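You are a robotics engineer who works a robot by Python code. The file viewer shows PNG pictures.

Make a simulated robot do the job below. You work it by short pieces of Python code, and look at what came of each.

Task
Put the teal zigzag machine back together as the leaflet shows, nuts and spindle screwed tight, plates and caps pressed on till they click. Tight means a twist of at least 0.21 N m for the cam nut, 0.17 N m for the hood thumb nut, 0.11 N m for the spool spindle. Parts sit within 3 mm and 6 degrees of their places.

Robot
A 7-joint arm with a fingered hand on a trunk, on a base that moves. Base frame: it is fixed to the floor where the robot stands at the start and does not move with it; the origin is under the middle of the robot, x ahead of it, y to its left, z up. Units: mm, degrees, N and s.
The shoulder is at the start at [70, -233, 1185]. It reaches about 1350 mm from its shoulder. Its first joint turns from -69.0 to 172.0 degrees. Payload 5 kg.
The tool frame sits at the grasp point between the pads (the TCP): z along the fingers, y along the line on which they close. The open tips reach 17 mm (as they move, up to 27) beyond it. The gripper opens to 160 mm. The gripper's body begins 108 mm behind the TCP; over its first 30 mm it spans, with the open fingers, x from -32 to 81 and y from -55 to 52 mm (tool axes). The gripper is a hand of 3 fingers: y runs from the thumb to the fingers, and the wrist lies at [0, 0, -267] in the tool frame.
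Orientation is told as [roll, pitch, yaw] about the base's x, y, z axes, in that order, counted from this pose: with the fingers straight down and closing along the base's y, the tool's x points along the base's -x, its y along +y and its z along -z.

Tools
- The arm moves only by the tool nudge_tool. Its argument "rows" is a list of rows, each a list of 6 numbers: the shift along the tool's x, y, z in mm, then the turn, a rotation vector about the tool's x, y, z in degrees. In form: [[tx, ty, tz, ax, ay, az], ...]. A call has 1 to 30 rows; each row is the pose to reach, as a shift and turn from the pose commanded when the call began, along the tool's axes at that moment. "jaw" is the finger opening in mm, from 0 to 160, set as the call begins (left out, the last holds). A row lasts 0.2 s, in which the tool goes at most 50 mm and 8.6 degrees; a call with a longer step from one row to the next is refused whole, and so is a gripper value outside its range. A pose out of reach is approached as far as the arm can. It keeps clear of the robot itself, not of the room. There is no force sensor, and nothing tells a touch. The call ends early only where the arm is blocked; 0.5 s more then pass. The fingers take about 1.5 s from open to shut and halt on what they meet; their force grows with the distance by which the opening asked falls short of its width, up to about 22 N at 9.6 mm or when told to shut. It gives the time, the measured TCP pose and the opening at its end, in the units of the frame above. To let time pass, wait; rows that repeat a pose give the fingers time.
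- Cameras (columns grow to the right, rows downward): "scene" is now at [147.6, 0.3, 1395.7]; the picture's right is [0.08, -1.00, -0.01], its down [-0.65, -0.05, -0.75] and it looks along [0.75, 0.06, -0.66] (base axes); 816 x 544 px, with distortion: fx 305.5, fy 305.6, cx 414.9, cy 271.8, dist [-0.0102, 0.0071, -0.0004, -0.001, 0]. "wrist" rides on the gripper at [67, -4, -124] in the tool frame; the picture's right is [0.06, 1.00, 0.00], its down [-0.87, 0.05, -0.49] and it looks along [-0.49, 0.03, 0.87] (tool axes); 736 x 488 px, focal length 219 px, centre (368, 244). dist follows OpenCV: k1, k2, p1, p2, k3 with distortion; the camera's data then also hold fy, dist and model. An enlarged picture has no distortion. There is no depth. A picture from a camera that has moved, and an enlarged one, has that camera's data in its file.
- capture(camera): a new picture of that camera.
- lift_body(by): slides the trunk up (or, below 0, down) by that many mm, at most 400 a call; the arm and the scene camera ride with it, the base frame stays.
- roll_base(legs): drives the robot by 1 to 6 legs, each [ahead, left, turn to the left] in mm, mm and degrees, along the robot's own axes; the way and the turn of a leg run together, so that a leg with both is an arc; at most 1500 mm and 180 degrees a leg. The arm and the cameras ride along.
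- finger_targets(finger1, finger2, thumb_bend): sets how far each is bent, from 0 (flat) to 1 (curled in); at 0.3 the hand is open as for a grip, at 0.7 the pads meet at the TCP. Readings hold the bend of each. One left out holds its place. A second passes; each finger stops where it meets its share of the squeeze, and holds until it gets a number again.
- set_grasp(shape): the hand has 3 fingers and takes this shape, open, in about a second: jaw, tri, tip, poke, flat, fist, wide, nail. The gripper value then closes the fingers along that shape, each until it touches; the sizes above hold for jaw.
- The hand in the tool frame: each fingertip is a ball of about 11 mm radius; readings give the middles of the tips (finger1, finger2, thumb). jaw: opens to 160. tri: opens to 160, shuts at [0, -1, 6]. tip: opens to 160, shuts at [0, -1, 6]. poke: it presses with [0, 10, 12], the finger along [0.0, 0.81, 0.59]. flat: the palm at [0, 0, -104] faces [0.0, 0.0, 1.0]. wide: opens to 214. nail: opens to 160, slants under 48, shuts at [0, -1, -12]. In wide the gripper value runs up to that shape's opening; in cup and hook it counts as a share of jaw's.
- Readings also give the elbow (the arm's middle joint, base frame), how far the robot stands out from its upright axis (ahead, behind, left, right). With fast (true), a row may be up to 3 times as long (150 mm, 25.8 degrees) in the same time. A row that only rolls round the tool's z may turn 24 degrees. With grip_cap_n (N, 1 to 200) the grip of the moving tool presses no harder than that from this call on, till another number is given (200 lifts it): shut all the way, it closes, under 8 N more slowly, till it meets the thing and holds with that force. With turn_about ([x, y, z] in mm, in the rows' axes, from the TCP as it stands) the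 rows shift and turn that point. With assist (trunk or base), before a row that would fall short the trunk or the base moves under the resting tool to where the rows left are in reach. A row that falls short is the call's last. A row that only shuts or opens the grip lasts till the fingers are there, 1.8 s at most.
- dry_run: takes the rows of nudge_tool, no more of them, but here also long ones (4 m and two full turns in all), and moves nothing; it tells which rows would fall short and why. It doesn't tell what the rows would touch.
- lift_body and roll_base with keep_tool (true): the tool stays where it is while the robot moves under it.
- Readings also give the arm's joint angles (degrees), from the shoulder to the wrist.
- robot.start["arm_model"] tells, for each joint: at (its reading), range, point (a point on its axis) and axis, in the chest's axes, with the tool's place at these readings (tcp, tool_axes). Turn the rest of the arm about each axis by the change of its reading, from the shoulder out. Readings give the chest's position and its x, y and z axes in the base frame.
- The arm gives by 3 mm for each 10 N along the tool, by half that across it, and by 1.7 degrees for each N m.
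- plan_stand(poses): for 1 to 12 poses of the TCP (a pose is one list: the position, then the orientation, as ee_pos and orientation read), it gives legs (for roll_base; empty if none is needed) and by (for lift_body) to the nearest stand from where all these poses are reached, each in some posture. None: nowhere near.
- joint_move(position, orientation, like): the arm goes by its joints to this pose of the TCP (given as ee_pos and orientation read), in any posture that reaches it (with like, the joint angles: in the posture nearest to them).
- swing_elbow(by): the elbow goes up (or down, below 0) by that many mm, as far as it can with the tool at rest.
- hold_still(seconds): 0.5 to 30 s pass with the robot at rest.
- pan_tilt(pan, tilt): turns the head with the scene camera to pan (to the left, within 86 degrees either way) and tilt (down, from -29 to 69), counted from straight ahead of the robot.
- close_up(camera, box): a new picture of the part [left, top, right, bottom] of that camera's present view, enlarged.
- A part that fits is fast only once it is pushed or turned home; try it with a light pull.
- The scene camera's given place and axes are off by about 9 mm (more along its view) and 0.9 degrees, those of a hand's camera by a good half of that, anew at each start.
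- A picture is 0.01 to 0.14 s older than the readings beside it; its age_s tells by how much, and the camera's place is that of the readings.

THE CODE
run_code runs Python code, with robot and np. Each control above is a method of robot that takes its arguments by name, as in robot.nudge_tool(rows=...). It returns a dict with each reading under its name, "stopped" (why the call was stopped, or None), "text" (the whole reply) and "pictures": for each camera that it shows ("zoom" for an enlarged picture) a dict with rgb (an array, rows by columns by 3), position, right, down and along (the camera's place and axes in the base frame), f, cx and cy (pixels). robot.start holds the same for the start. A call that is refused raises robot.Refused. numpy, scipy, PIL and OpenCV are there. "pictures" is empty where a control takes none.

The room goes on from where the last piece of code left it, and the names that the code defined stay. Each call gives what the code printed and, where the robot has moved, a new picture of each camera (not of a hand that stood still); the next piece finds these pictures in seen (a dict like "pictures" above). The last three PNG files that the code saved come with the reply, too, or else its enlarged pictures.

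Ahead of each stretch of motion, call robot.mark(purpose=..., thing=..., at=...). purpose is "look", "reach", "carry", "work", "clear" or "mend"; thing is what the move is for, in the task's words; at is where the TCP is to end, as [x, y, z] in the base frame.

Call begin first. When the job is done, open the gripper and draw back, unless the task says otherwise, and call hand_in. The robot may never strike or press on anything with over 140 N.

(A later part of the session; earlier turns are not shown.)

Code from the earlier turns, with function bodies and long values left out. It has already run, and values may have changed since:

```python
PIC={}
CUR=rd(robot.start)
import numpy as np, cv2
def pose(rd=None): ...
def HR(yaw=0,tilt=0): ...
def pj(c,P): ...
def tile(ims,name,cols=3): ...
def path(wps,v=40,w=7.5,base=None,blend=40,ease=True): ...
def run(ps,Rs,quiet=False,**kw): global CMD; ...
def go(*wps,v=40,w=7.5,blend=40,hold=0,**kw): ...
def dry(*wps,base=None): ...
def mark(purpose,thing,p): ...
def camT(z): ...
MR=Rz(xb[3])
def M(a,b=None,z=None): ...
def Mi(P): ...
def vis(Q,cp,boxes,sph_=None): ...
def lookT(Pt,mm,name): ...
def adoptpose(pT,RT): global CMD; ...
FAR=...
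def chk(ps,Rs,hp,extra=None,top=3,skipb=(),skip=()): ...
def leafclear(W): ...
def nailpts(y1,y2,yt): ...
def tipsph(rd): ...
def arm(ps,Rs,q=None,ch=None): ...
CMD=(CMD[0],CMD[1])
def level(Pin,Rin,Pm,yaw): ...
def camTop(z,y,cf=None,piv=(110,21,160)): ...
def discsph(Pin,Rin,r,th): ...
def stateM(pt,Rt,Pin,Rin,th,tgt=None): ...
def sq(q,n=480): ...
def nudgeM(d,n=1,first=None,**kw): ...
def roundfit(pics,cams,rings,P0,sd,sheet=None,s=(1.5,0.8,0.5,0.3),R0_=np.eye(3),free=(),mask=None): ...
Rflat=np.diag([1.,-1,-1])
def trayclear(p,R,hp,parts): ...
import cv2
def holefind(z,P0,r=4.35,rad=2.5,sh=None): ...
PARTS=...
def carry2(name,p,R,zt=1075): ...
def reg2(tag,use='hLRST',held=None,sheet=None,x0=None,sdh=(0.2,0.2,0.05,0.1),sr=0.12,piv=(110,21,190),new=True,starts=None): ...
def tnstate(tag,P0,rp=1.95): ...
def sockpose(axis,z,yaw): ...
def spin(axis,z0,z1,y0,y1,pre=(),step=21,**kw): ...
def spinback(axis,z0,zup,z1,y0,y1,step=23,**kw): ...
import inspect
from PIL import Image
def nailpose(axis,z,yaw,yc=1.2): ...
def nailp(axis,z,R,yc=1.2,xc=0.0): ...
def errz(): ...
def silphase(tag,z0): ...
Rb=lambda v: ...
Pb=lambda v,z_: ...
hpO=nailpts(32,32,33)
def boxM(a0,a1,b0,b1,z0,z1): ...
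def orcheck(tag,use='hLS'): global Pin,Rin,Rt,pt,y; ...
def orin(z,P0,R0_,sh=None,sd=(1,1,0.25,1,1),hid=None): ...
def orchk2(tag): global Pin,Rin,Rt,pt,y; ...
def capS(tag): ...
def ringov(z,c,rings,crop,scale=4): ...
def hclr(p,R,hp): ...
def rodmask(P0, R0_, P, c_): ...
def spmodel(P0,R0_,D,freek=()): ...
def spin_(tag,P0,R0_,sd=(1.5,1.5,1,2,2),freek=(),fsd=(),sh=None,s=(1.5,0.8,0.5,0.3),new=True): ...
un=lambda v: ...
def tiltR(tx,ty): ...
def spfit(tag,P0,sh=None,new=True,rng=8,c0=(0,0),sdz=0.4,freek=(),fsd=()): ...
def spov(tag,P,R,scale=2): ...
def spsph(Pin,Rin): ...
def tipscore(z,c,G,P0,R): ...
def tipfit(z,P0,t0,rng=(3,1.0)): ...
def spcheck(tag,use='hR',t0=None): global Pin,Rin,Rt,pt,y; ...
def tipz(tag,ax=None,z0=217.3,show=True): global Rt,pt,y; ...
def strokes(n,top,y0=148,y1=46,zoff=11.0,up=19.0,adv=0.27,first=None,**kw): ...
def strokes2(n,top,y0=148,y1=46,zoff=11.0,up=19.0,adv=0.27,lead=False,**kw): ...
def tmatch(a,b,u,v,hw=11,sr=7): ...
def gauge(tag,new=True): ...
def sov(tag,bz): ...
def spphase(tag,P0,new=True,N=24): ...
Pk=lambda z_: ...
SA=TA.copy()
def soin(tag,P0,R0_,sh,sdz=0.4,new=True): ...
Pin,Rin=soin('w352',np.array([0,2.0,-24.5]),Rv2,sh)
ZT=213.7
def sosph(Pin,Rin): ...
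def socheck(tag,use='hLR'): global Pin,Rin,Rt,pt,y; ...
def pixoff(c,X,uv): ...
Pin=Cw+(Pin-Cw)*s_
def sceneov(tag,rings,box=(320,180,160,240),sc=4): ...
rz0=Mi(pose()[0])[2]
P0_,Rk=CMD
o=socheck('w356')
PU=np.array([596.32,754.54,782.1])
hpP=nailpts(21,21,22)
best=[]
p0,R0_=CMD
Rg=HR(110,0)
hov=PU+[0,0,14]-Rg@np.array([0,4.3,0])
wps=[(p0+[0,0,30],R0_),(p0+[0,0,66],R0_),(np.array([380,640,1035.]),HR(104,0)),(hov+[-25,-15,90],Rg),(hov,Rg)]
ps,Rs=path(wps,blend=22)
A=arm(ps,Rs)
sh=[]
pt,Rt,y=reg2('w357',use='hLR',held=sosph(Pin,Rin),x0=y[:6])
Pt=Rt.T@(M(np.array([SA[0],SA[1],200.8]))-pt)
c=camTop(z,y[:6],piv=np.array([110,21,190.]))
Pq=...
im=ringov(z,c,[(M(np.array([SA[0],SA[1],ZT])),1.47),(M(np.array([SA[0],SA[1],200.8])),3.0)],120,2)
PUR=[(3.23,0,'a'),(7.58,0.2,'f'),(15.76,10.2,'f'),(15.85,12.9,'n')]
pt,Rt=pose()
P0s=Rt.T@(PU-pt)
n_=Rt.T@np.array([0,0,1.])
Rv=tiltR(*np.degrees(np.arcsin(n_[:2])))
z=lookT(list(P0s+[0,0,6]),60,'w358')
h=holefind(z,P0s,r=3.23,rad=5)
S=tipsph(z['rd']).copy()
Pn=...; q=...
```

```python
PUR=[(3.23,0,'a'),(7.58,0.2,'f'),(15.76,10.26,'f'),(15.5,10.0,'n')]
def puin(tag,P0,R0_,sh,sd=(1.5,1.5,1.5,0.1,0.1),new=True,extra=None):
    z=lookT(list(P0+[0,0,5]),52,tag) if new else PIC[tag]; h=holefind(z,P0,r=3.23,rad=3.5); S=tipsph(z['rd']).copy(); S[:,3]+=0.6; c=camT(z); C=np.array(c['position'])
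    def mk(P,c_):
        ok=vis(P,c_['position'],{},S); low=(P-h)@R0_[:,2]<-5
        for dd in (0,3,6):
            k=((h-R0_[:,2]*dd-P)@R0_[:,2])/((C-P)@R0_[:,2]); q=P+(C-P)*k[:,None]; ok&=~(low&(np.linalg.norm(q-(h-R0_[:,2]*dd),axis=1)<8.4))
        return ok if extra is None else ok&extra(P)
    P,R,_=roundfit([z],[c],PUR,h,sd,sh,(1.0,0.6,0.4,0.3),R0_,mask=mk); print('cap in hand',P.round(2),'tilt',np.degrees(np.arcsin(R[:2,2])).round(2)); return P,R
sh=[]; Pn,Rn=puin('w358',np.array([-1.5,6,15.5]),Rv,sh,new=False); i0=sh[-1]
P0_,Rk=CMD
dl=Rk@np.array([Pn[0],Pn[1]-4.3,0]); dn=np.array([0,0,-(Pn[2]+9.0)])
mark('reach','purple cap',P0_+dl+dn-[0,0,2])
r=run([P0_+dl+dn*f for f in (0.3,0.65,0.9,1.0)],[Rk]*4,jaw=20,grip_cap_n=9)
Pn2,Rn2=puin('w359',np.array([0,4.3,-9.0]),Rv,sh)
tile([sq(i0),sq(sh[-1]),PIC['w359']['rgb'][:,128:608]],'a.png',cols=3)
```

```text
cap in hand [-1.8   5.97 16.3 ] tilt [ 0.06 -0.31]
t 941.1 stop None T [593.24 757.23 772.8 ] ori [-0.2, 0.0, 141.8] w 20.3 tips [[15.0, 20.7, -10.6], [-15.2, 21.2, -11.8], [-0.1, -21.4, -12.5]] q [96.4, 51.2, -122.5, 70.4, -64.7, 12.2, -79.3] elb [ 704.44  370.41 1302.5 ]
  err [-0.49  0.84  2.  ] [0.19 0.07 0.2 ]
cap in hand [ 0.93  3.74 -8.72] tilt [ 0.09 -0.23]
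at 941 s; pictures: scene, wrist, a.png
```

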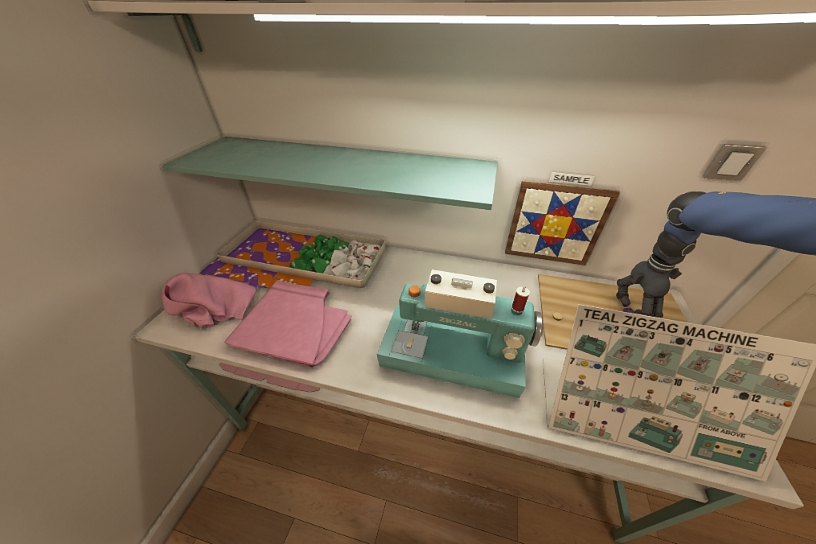

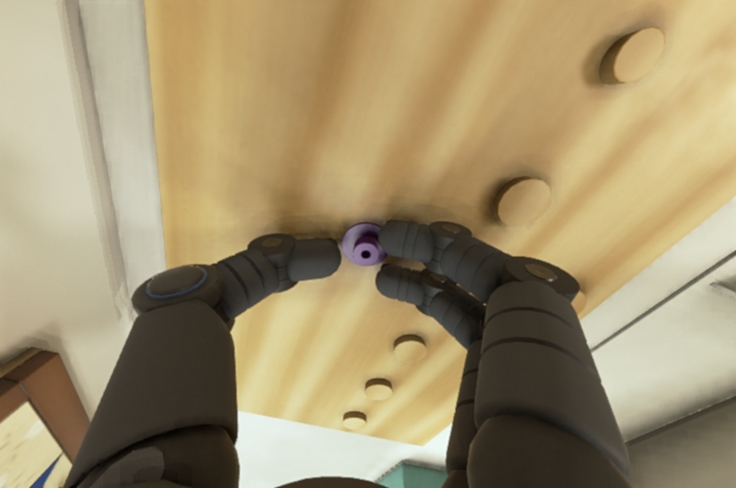

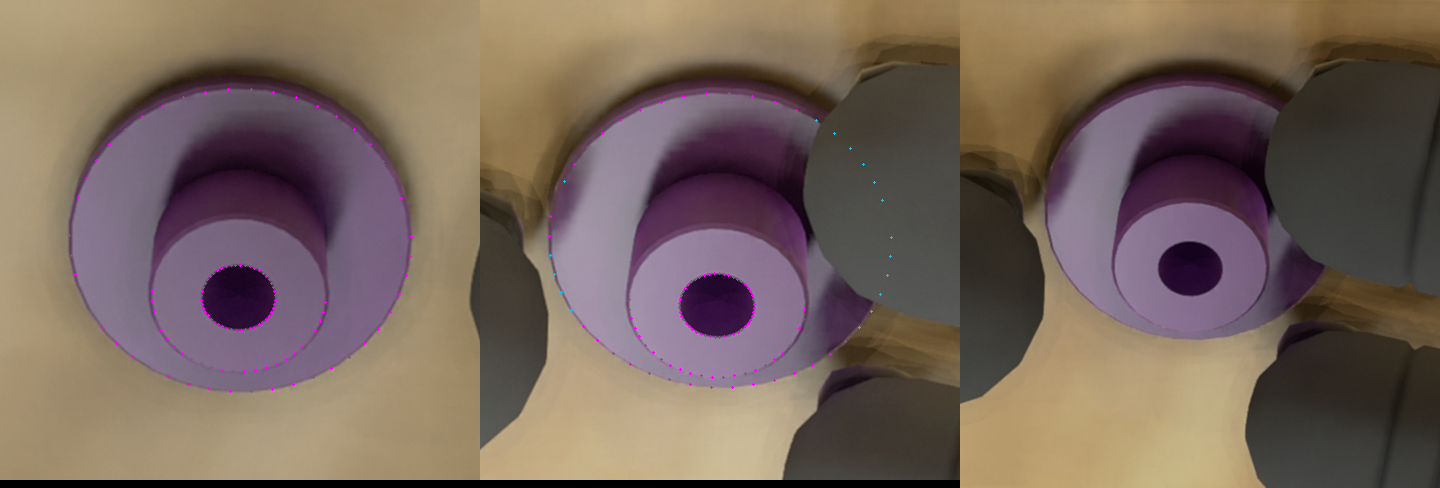

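```python
P0_,Rk=CMD; dl=Rk@np.array([0.7,-0.4,0])
r=run([P0_+dl-[0,0,0.6],P0_+dl-[0,0,1.4],P0_+dl-[0,0,2.5]],[Rk]*3,jaw=11.5,grip_cap_n=9)
Pn2,Rn2=puin('w360',np.array([0.2,4.2,-11.0]),Rv,sh,sd=(1.5,1.5,1,1,1)); i0=sh[-1]
ok_=abs(Pn2[0])<1.5 and -12.5<Pn2[2]<-10.0
if ok_:
    r=run([CMD[0]],[Rk],jaw=0,grip_cap_n=5)
    Pn3,Rn3=puin('w361',Pn2,Rv,sh,sd=(1.5,1.5,0.6,2,2))
tile([sq(i0),sq(sh[-1]),PIC['w361' if ok_ else 'w360']['rgb'][:,128:608]],'a.png',cols=3)
```

```text
t 942.2 stop None T [594.67 758.22 770.3 ] ori [-0.2, 0.0, 141.8] w 13.1 tips [[14.9, 15.8, -11.4], [-15.0, 17.5, -12.3], [0.3, -17.6, -12.9]] q [96.2, 51.0, -122.5, 70.0, -64.6, 12.4, -79.5] elb [ 699.78  374.09 1306.1 ]
  err [0.42 1.22 2.  ] [0.19 0.07 0.2 ]
cap in hand [ -0.14   4.88 -10.89] tilt [ 0.28 -0.14]
t 943.1 stop None T [594.81 758.26 770.2 ] ori [-0.2, 0.0, 141.8] w 3.8 tips [[15.5, 9.5, -12.2], [-14.8, 11.1, -12.0], [0.8, -15.3, -13.8]] q [96.2, 51.0, -122.5, 70.0, -64.6, 12.4, -79.5] elb [ 699.78  374.09 1306.1 ]
  err [0.56 1.25 1.9 ] [0.19 0.07 0.2 ]
cap in hand [ -0.12   2.73 -10.83] tilt [ 0.51 -0.92]
at 943 s; pictures: scene, wrist, a.png
```

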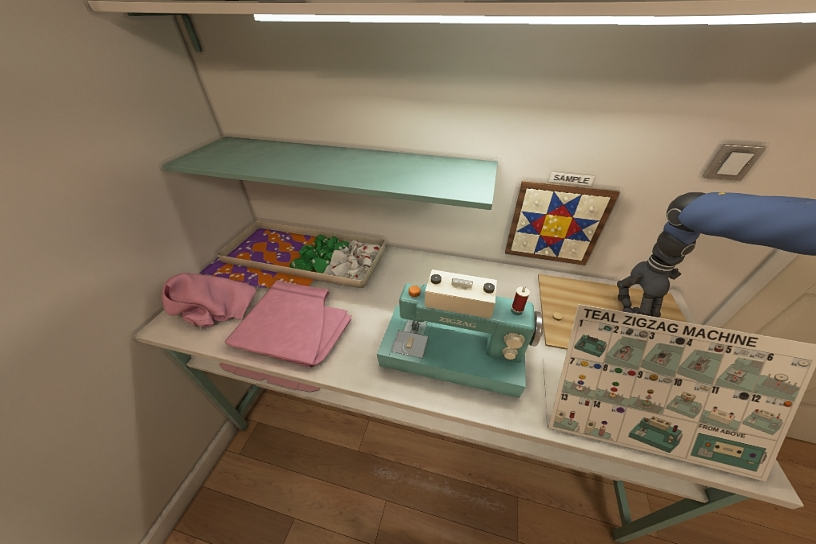

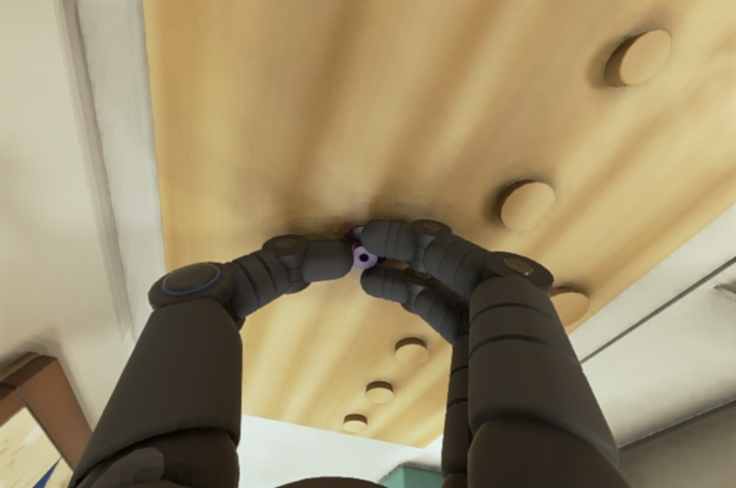

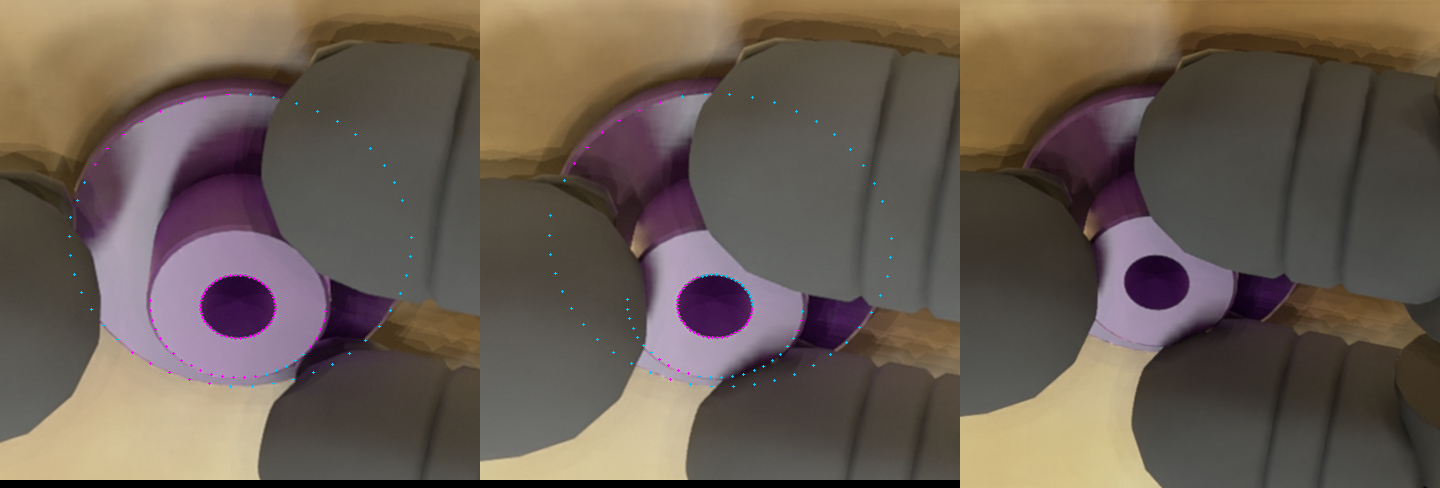

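```python
P0_=CMD[0]; mark('carry','purple cap',P0_+[0,0,22])
r=run([P0_+[0,0,v] for v in (3,10,22)],[Rk]*3)
sh=[]; Pin,Rin=puin('w362',Pn3,Rn3,sh,sd=(1.5,1.5,0.4,3,3))
tile([sq(sh[-1]),PIC['w362']['rgb']],'a.png',cols=2)
```

```text
t 944.1 stop None T [593.38 758.79 791.6 ] ori [-0.3, 0.1, 141.8] w 2.6 tips [[15.5, 9.5, -12.2], [-14.8, 11.1, -12.0], [-0.1, -14.1, -13.7]] q [97.8, 51.6, -122.2, 71.0, -66.3, 12.4, -79.6] elb [ 709.72  364.69 1313.4 ]
  err [-0.87  1.78  1.3 ] [0.32 0.01 0.2 ]
cap in hand [  0.75   3.46 -12.09] tilt [-0.02 -0.06]
at 944 s; pictures: scene, wrist, a.png
```

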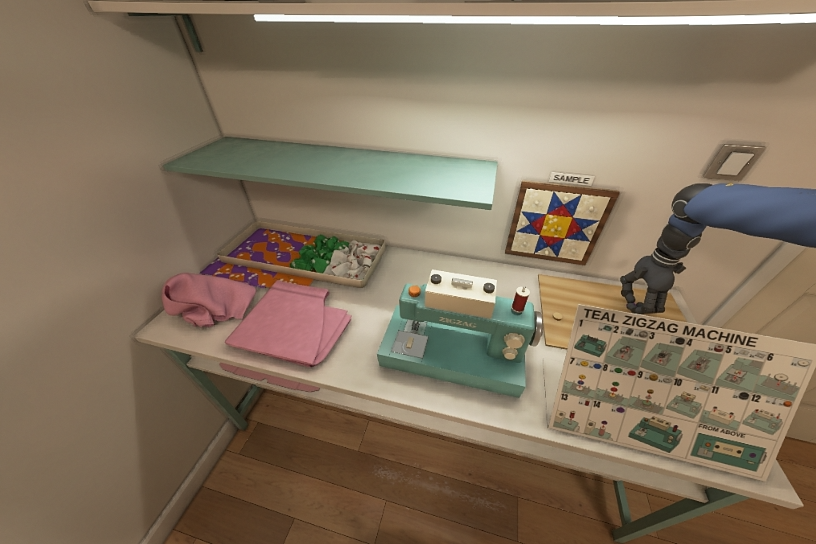

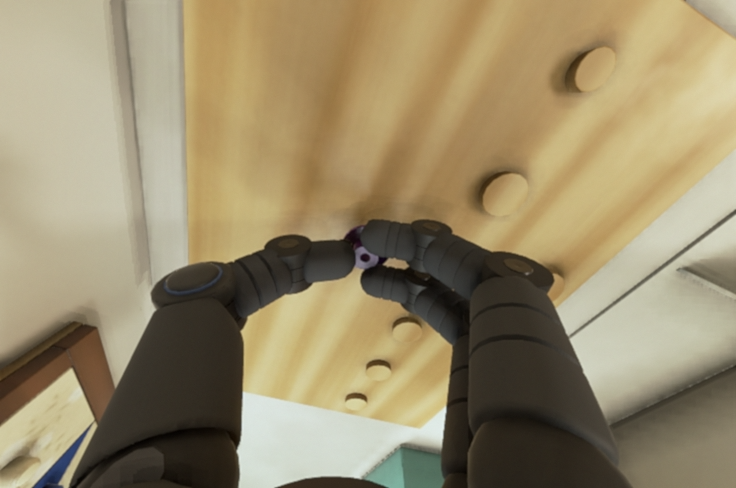

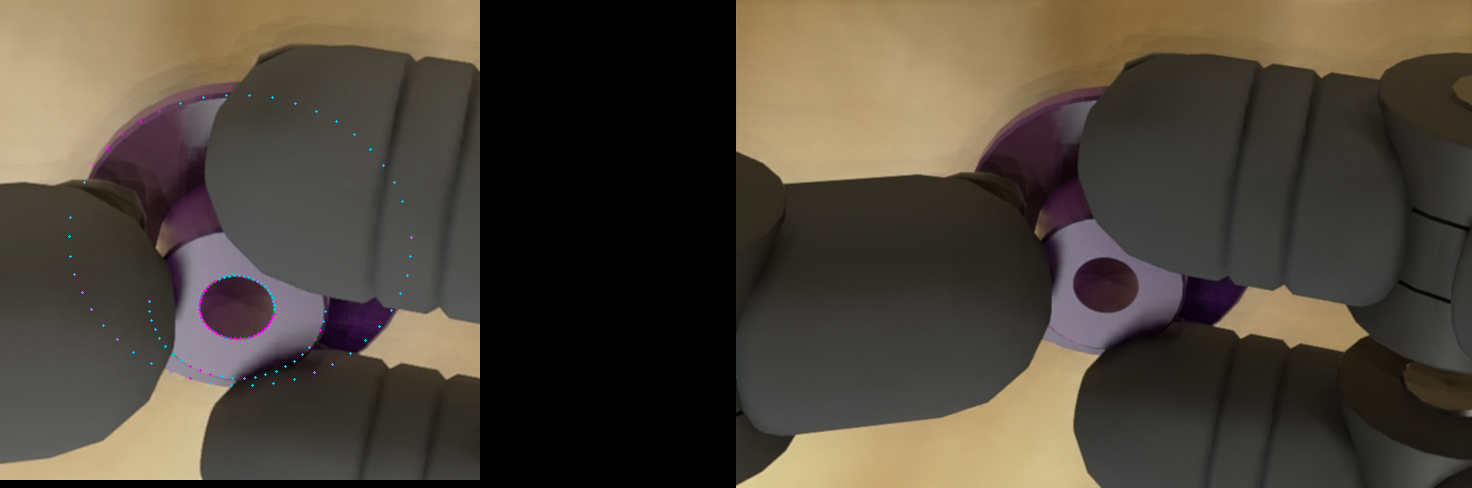

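```python
PUR=[(3.23,0,'a'),(7.58,0.2,'f'),(15.76,10.26,'f'),(15.7,12.7,'n')]
exec(inspect.getsource(puin).replace('S[:,3]+=0.6','S[:,3]-=0.8'),globals())
sh=[]; _=puin('w360',np.array([-0.14,4.88,-10.89]),Rv,sh,sd=(1,1,0.02,3,3),new=False); i0=sh[-1]
Pin,Rin=puin('w362',np.array([0,3.4,-10.9]),Rv,sh,sd=(1,1,0.02,3,3),new=False); i1=sh[-1]
p,R=level(Pin,Rflat,M(np.array([SA[0],SA[1],ZT+8+12.9])),100)
p0,R0_=CMD
wps=[(p0+[-4,-4,45],R0_),(np.array([440,660,990.]),HR(105,0)),(np.array([p[0]+45,p[1]+65,p[2]+20]),R),(p+[0,0,16],R),(p,R)]
d=dry(*wps); ps,Rs=path(wps,v=34,blend=25); print(chk(ps[1:],Rs[1:],hpP,top=6)); A=arm(ps,Rs); print(min(leafclear(a[3]) for a in A), np.round(A[-1][0]),len(ps))
print([np.round(Mi(p_-[0,0,2])-[SA[0],SA[1],ZT]) for p_ in ps[-5:]])
assert 'every row is in reach' in d['text']
mark('carry','purple cap',p); r=go(*wps,v=34,blend=25)
def pusph(Pin,Rin): return np.vstack([discsph(Pin-Rin[:,2]*10,Rin,16,3),discsph(Pin,Rin,8,10),[np.r_[Pin-Rin[:,2]*hh,16.5] for hh in np.arange(36,90,5.0)]])
def pucheck(tag,use='hLR',sdz=0.02):
    global Pin,Rin,pt,Rt,y
    sh=[]; Pin,Rin=puin(tag+'g',Pin,Rin,sh,sd=(1,1,sdz,3,3)); g0=sh[-1]
    pt,Rt,y=reg2(tag,use=use,held=pusph(Pin,Rin),sheet=sh,x0=y[:6]); o=stateM(pt,Rt,Pin,Rin,12.9,np.array([SA[0],SA[1],ZT]))
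    tile([sq(q) for q in [g0,PIC[tag+'g']['rgb'][:,124:612]]+sh[-2:]],'a.png',cols=4)
    Image.fromarray(sceneov('s'+tag[1:],[(o[1],15.8),(np.array([SA[0],SA[1],201.2]),14.35),(np.array([SA[0],SA[1],ZT-1.7]),2.96)],box=(345,190,140,130),sc=6)).save('b.png'); return o
y=np.zeros(14); y[:6]=(-1.2,-0.5,0.5,0.1,0.1,0)
o=pucheck('w363')
```

```text
cap in hand [ -0.13   4.88 -10.89] tilt [0.03 0.58]
cap in hand [ -0.07   3.44 -10.91] tilt [ 0.56 -2.15]
every row is in reach
fingertips at the last pose, as now bent (base frame): [[533.0, 55.0, 1058.0], [512.0, 76.0, 1058.0], [541.0, 82.0, 1060.0]]
[(18.4, 'f2tip', 'spindle', 18), (47.0, 'f1tip', 'tray', 1), (59.0, 'f2tip', 'spool', 14), (60.1, 'f1d', 'leaf2', 13), (147.4, 'thm', 'wall', 5)]
190.61524811885172 [ 114.   42. -105.  121.  -82.   15.  -13.] 19
[array([53., 70., 24.]), array([31., 47., 27.]), array([11., 20., 24.]), array([-0.,  4., 18.]), array([-0.,  3.,  8.])]
t 948.4 stop None T [ 216.58  488.32 1046.5 ] ori [-0.1, 0.1, 131.8] w 2.3 tips [[15.5, 9.5, -12.2], [-14.8, 11.1, -12.0], [-0.1, -14.1, -13.7]] q [123.1, 39.0, -117.9, 121.9, -72.0, 17.9, -11.0] elb [ 610.71  371.12 1518.8 ]
  err [ 0.68 -1.28  1.45] [ 0.12 -0.08  0.2 ]
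cap in hand [ -0.14   3.32 -10.91] tilt [-0.08 -3.76]
reg [-0.3  -0.96  1.45  0.19  0.11  0.02] hood [ 0.31  0.02  0.05 -0.11] tool [242.87  24.79 223.72] yaw 100.26 scores [0.86, 0.86]
part bottom - target [-0.59 -0.53  8.06]  top-target [-0.8   0.29 20.93] tilt(a,b) [-0.94  3.65]
at 948 s; pictures: scene, wrist, a.png, b.png
```

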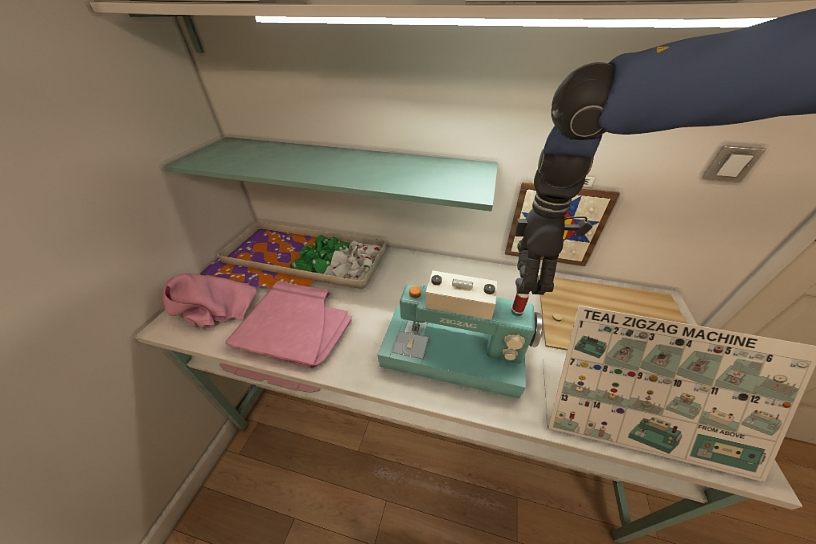

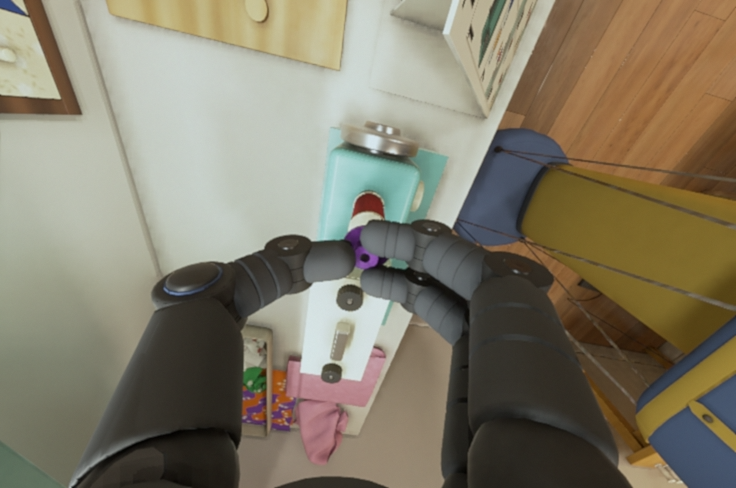

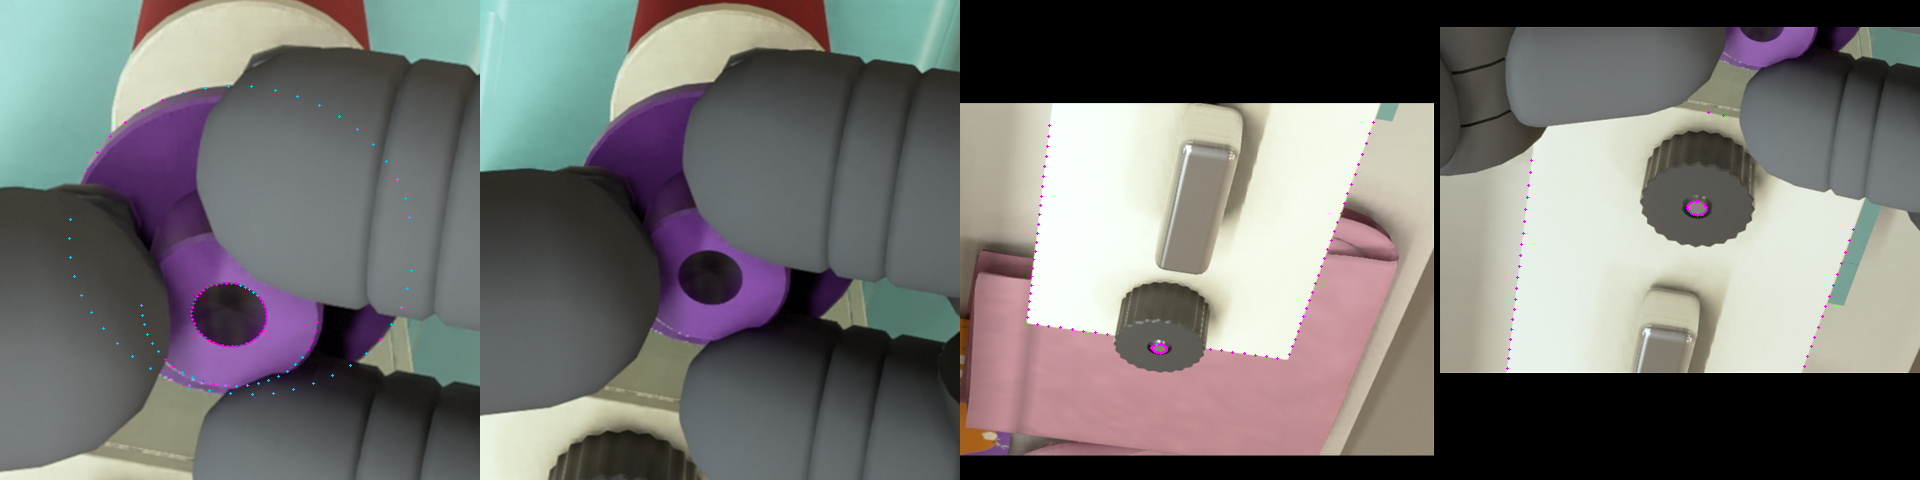

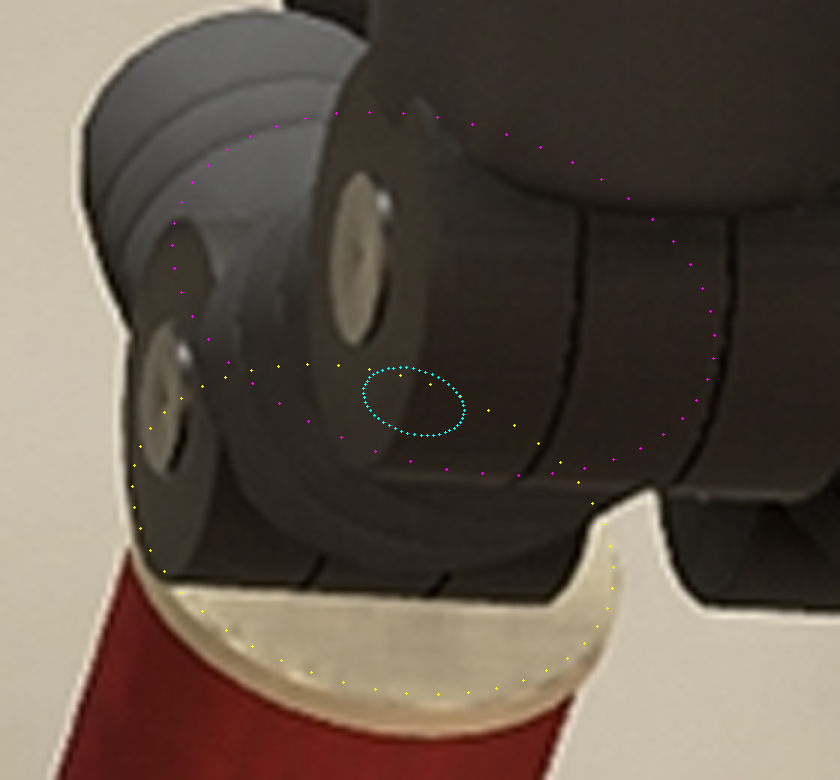

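```python
adoptpose(pt,Rt)
p,R=level(Pin,tiltR(0,-3.3),M(np.array([SA[0]+0.1,SA[1]-0.1,ZT+2.5+12.9])),100)
mark('carry','purple cap',p-[0,0,15])
r=run([p+[0,0,2.5],p],[R]*2)
o=pucheck('w364')
```

```text
t 949.9 stop None T [ 215.13  488.62 1041.3 ] ori [-3.4, -0.2, 131.6] w 2.3 tips [[15.5, 9.5, -12.2], [-14.8, 11.1, -12.0], [-0.1, -14.1, -13.7]] q [122.9, 40.0, -117.7, 123.9, -71.0, 13.9, -9.3] elb [ 621.62  367.47 1516.6 ]
  err [-0.86 -1.38  1.55] [ 0.06  0.21 -0.  ]
cap in hand [ -0.13   3.31 -10.92] tilt [ 0.11 -3.54]
reg [-0.68 -0.46  0.87  0.06  0.09  0.03] hood [ 0.11  0.02  0.01 -0.09] tool [242.96  25.15 218.54] yaw 99.97 scores [0.87, 0.87]
part bottom - target [-0.58 -0.01  2.65]  top-target [-0.53  0.07 15.55] tilt(a,b) [0.23 0.34]
at 950 s; pictures: scene, wrist, a.png, b.png
```

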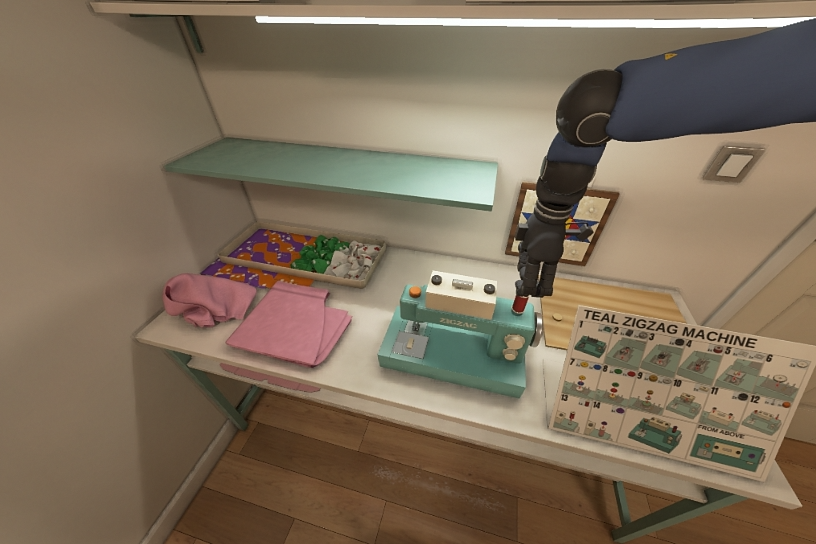

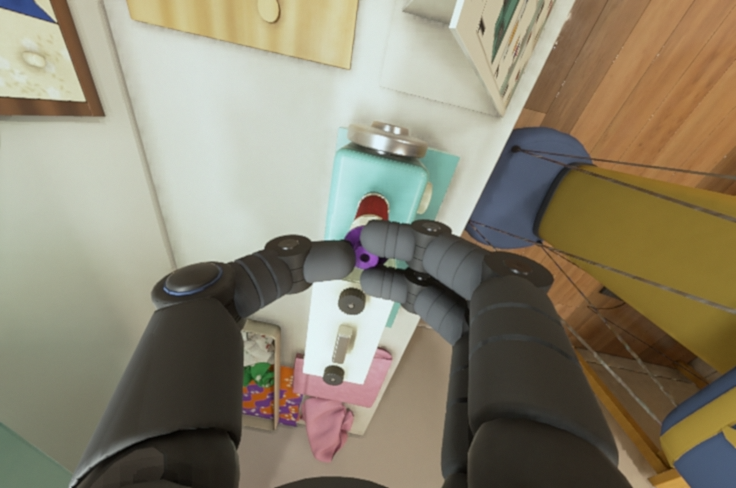

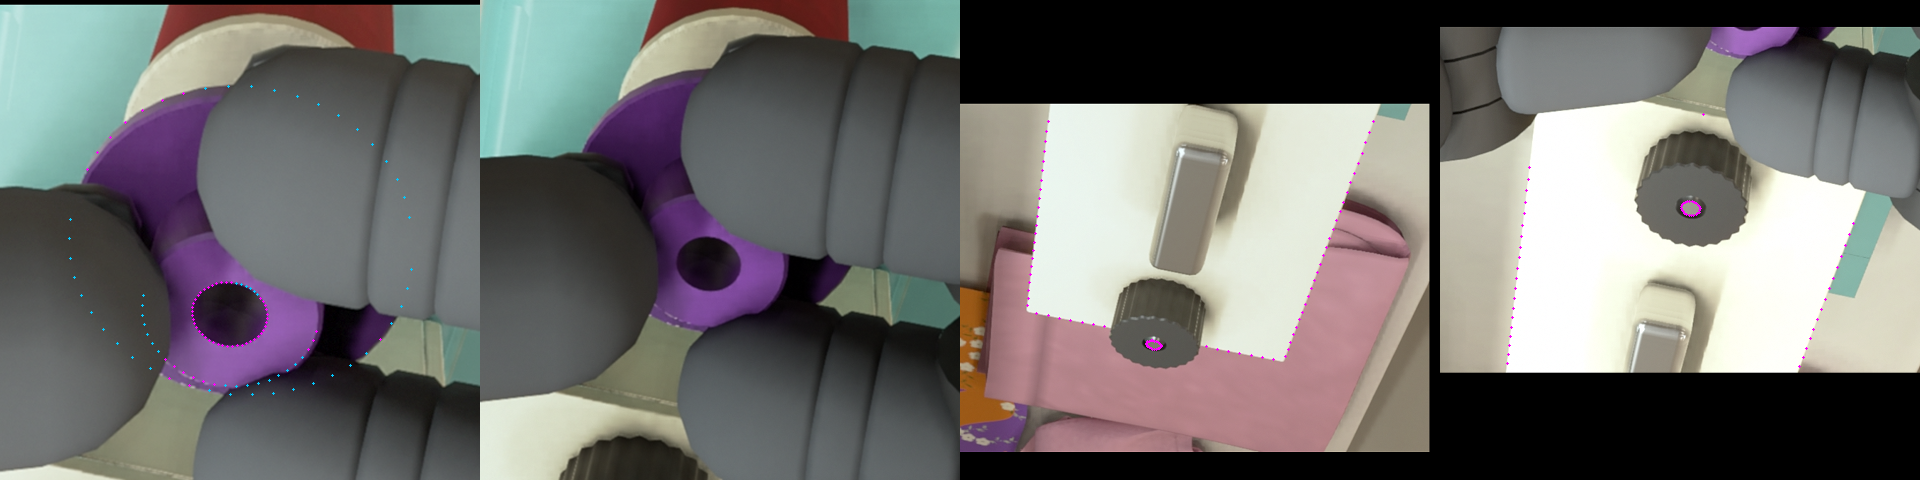

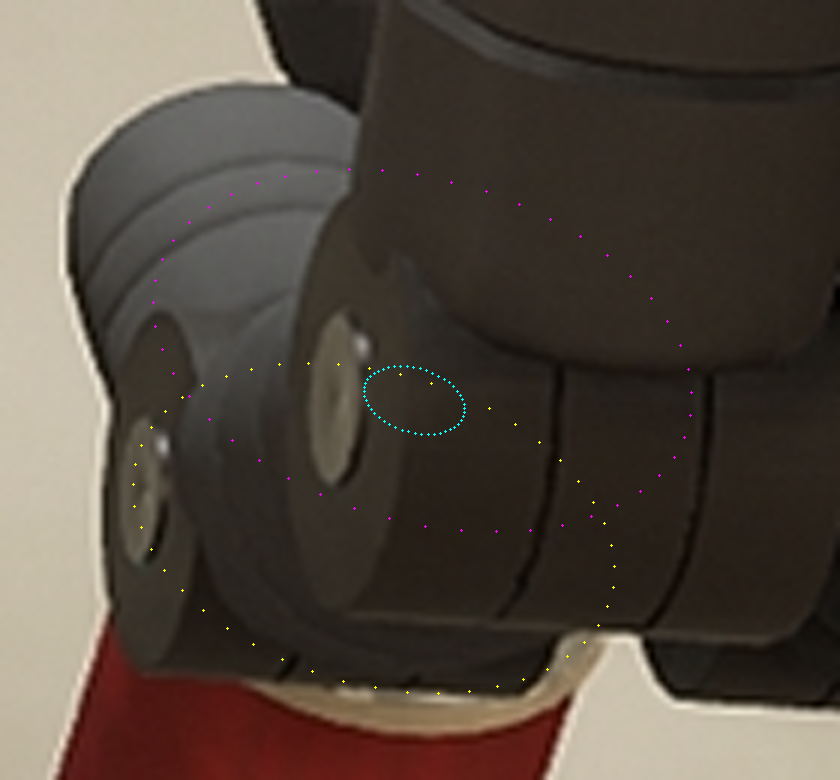

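```python
adoptpose(pt,Rt); rz0=Mi(pose()[0])[2]
r=nudgeM([0,0,-8.5],n=3,first=[0.6,0,-1.0])
print('reading dz',Mi(pose()[0])[2]-rz0)
o=pucheck('w365',sdz=0.15)
```

```text
t 951.1 stop None T [ 217.52  488.68 1032.6 ] ori [-3.2, -0.1, 131.7] w 2.1 tips [[15.5, 9.5, -12.2], [-14.8, 11.1, -12.0], [0.4, -13.6, -12.8]] q [122.5, 40.0, -118.7, 124.0, -70.2, 13.0, -9.3] elb [ 620.16  370.24 1513.5 ]
  err [ 1.6  -1.46  2.21] [-0.03 -0.08  0.13]
reading dz -8.700000000000045
cap in hand [ -0.23   3.34 -11.08] tilt [ 1.9  -5.27]
reg [-1.01 -1.38 -0.26  0.17  0.05 -0.02] hood [ 0.15  0.02  0.02 -0.11] tool [244.55  25.55 208.68] yaw 99.96 scores [0.88, 0.88]
part bottom - target [ 0.57 -0.12 -7.03]  top-target [0.95 0.41 5.85] tilt(a,b) [1.69 2.37]
at 951 s; pictures: scene, wrist, a.png, b.png
```

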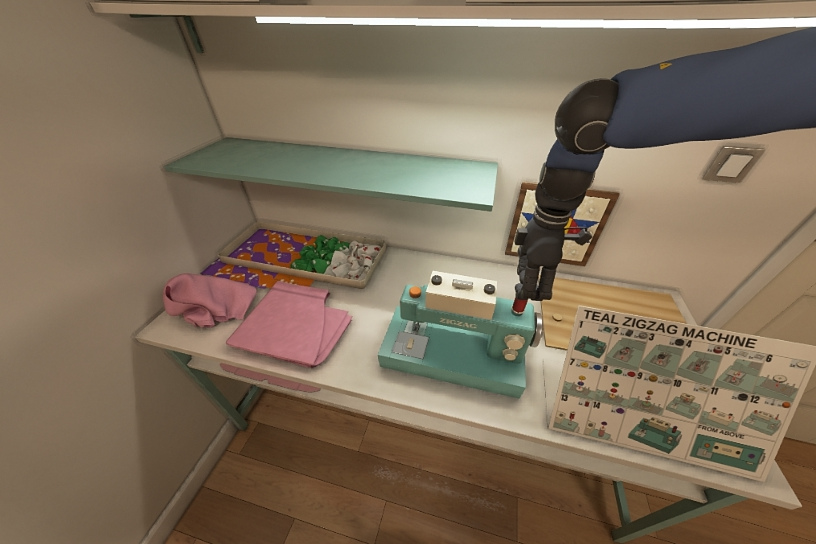

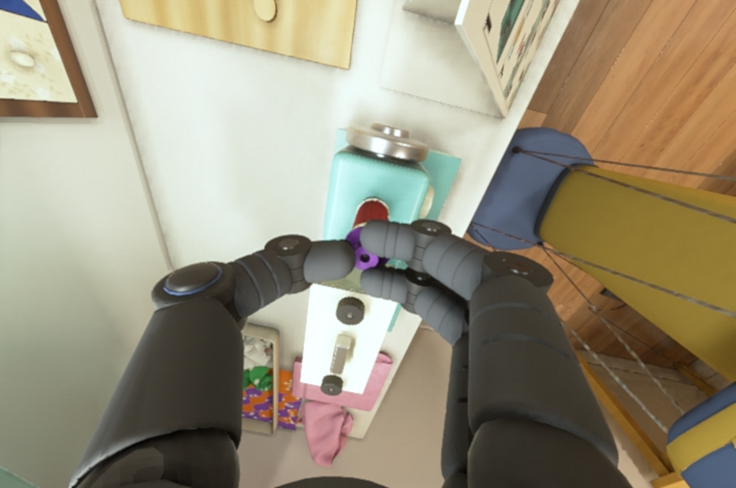

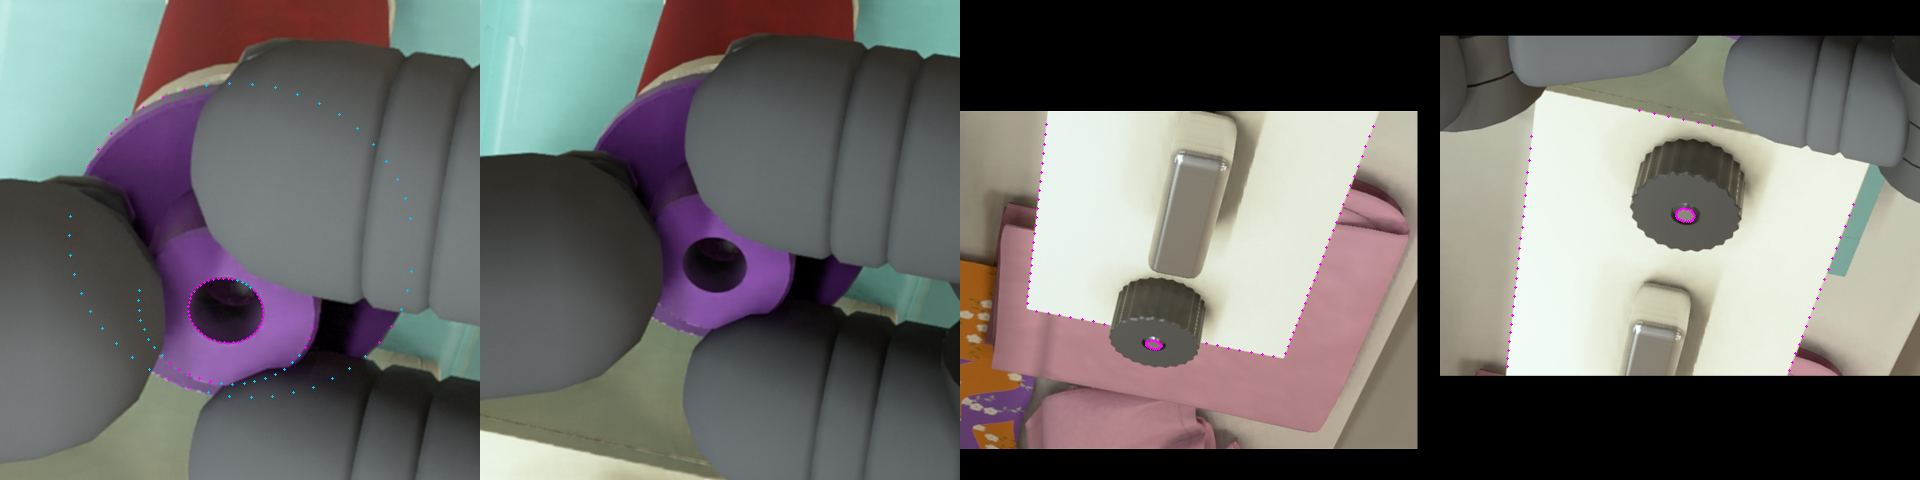

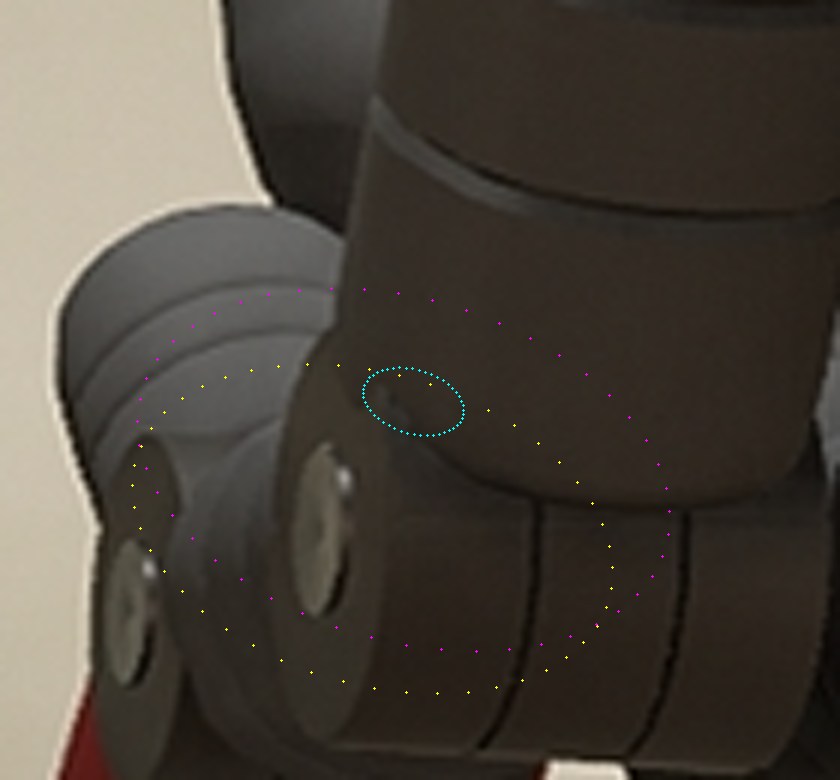

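```python
adoptpose(pt,Rt); rz0=Mi(pose()[0])[2]
mark('work','purple cap',CMD[0]-[0,0,6])
r=nudgeM([0,0,-12.0],n=5,first=[-0.6,-0.3,-1.5],grip_cap_n=8)
print('reading dz',Mi(pose()[0])[2]-rz0)
Rin=tiltR(0,-3.4); o=pucheck('w366',sdz=0.4)
def putip(tag):
    z=lookT(list(Pin),24,tag); c=camTop(z,y[:6],piv=np.array([110,21,190.]))
    return ringov(z,c,[(M(np.array([SA[0],SA[1],ZT])),1.47),(M(np.array([SA[0],SA[1],ZT])),3.23)],150,2)
Image.fromarray(putip('w366t')).save('b.png')
```

```text
t 952.6 stop None T [ 216.49  490.84 1024.4 ] ori [-3.2, -0.2, 131.7] w 3.7 tips [[15.1, 9.1, -14.1], [-15.8, 9.7, -14.3], [0.1, -12.7, -15.3]] q [121.7, 39.9, -118.7, 123.9, -70.0, 12.3, -9.4] elb [ 617.77  371.71 1512.2 ]
  err [0.19 0.59 7.87] [-0.01  0.06  0.14]
reading dz -8.199999999999818
cap in hand [ -0.81   3.28 -12.58] tilt [ 0.81 -3.22]
reg [-2.04  0.02  0.54  0.14  0.08 -0.02] hood [ 0.14  0.01  0.03 -0.09] tool [243.72  25.09 201.34] yaw 100.0 scores [0.88, 0.88]
part bottom - target [ -0.65  -0.19 -12.88]  top-target [-0.43 -0.16  0.02] tilt(a,b) [0.98 0.16]
at 953 s; pictures: scene, wrist, a.png, b.png
```

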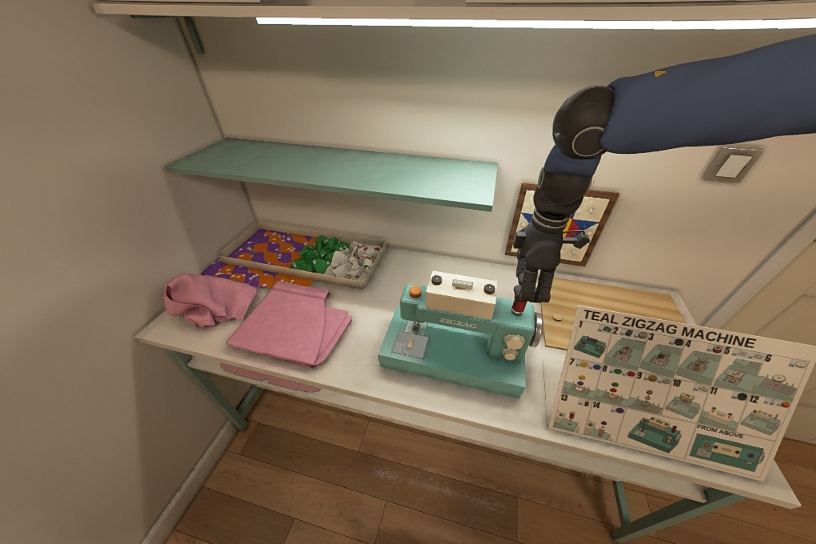

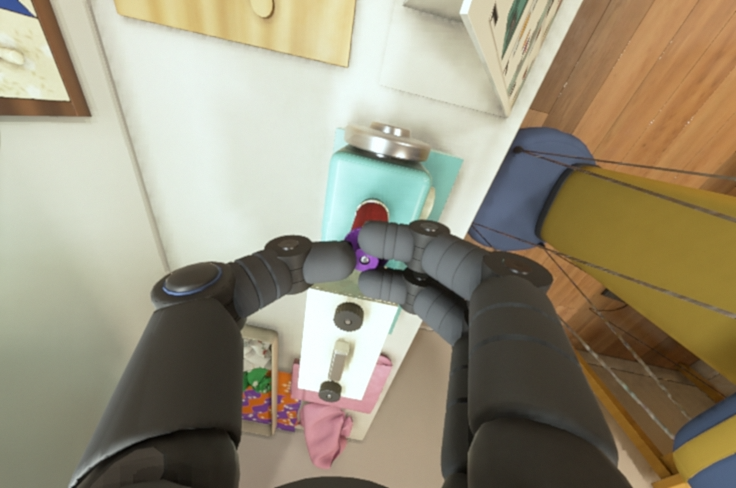

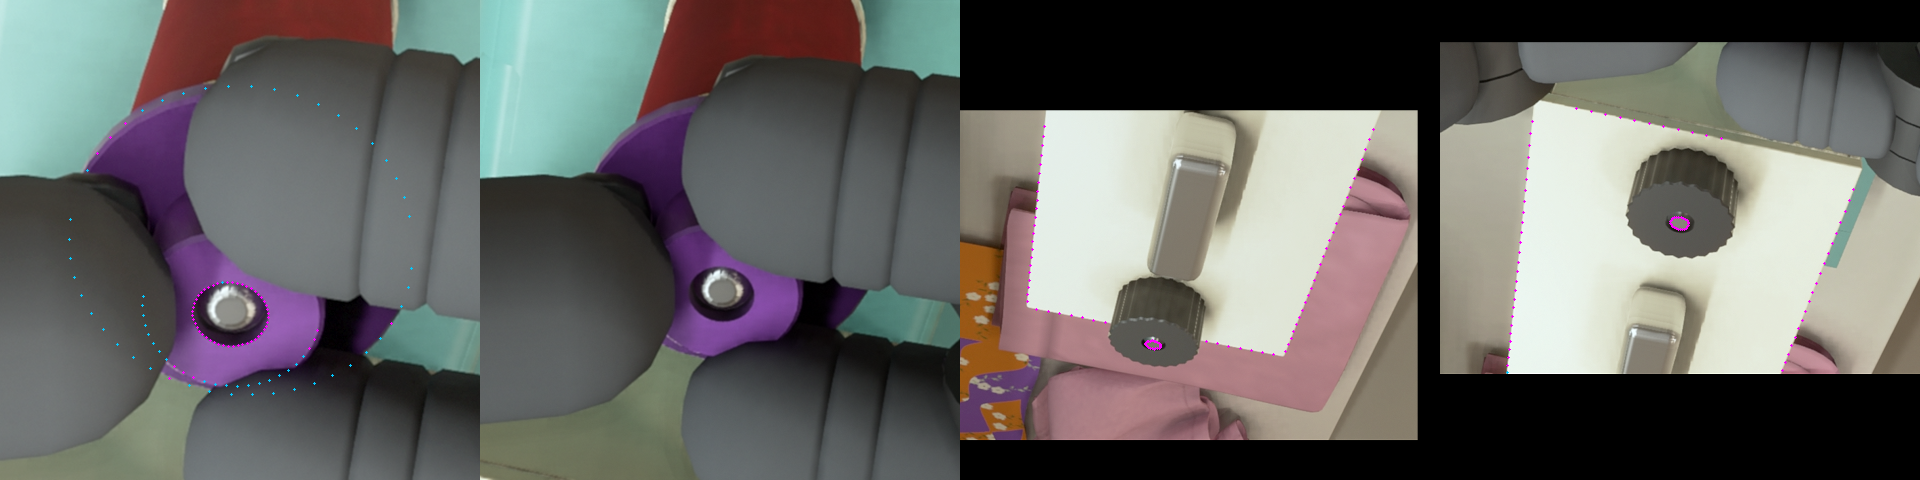

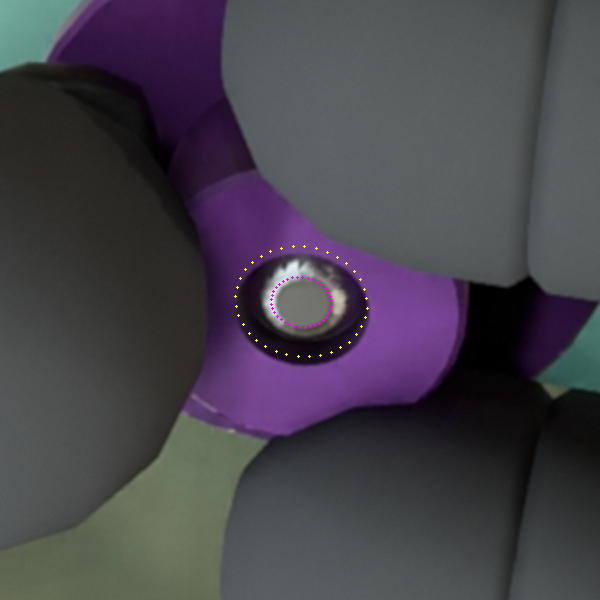

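```python
r=nudgeM([0,0,-5.0],n=2)
print('reading dz',Mi(pose()[0])[2]-rz0)
def puflush(tag):
    z=lookT(list(Pin),24,tag); c=camT(z)
    h=holefind(z,Pin,r=3.23,rad=2.5); S=tipsph(z['rd']).copy()
    t,_,_=roundfit([z],[c],[(1.35,0,'a')],h+[0.35,0,0],(0.5,0.5,0.001,0.001,0.001),None,(0.25,0.15),Rflat); C=np.array(c['position'])
    print(tag,'hub above rod tip',round((t[0]-h[0])/((C[0]-h[0])/(h[2]-C[2])),2),'dy',round(t[1]-h[1],2),'hole',h.round(2))
    im=cv2.resize(z['rgb'][124:364,248:488],None,fx=2,fy=2,interpolation=cv2.INTER_CUBIC); u=np.linspace(0,2*np.pi,30,endpoint=False)
    for O,rr in ((h,3.23),(t,1.35)):
        for a_ in pj(c,O+np.c_[rr*np.cos(u),rr*np.sin(u),0*u]): cv2.circle(im,(int((a_[0]-248+.5)*2),int((a_[1]-124+.5)*2)),1,(0,255,0),-1)
    return im
i1=puflush('w367'); tile([i1,sq(PIC['w367']['rgb'][:,124:612])],'a.png',cols=2)
```

```text
t 953.2 stop None T [ 217.1   489.53 1022.7 ] ori [-3.2, -0.2, 131.8] w 4.9 tips [[15.1, 9.1, -14.1], [-15.8, 9.7, -14.3], [-0.2, -13.8, -14.8]] q [121.5, 40.0, -118.7, 123.8, -70.0, 12.2, -9.6] elb [ 618.96  374.03 1509.4 ]
  err [ 0.8  -0.72 11.17] [-0.01  0.06  0.24]
reading dz -9.899999999999864
w367 hub above rod tip 0.63 dy 0.06 hole [ -1.28   2.82 -12.58]
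at 953 s; pictures: scene, wrist, a.png
```

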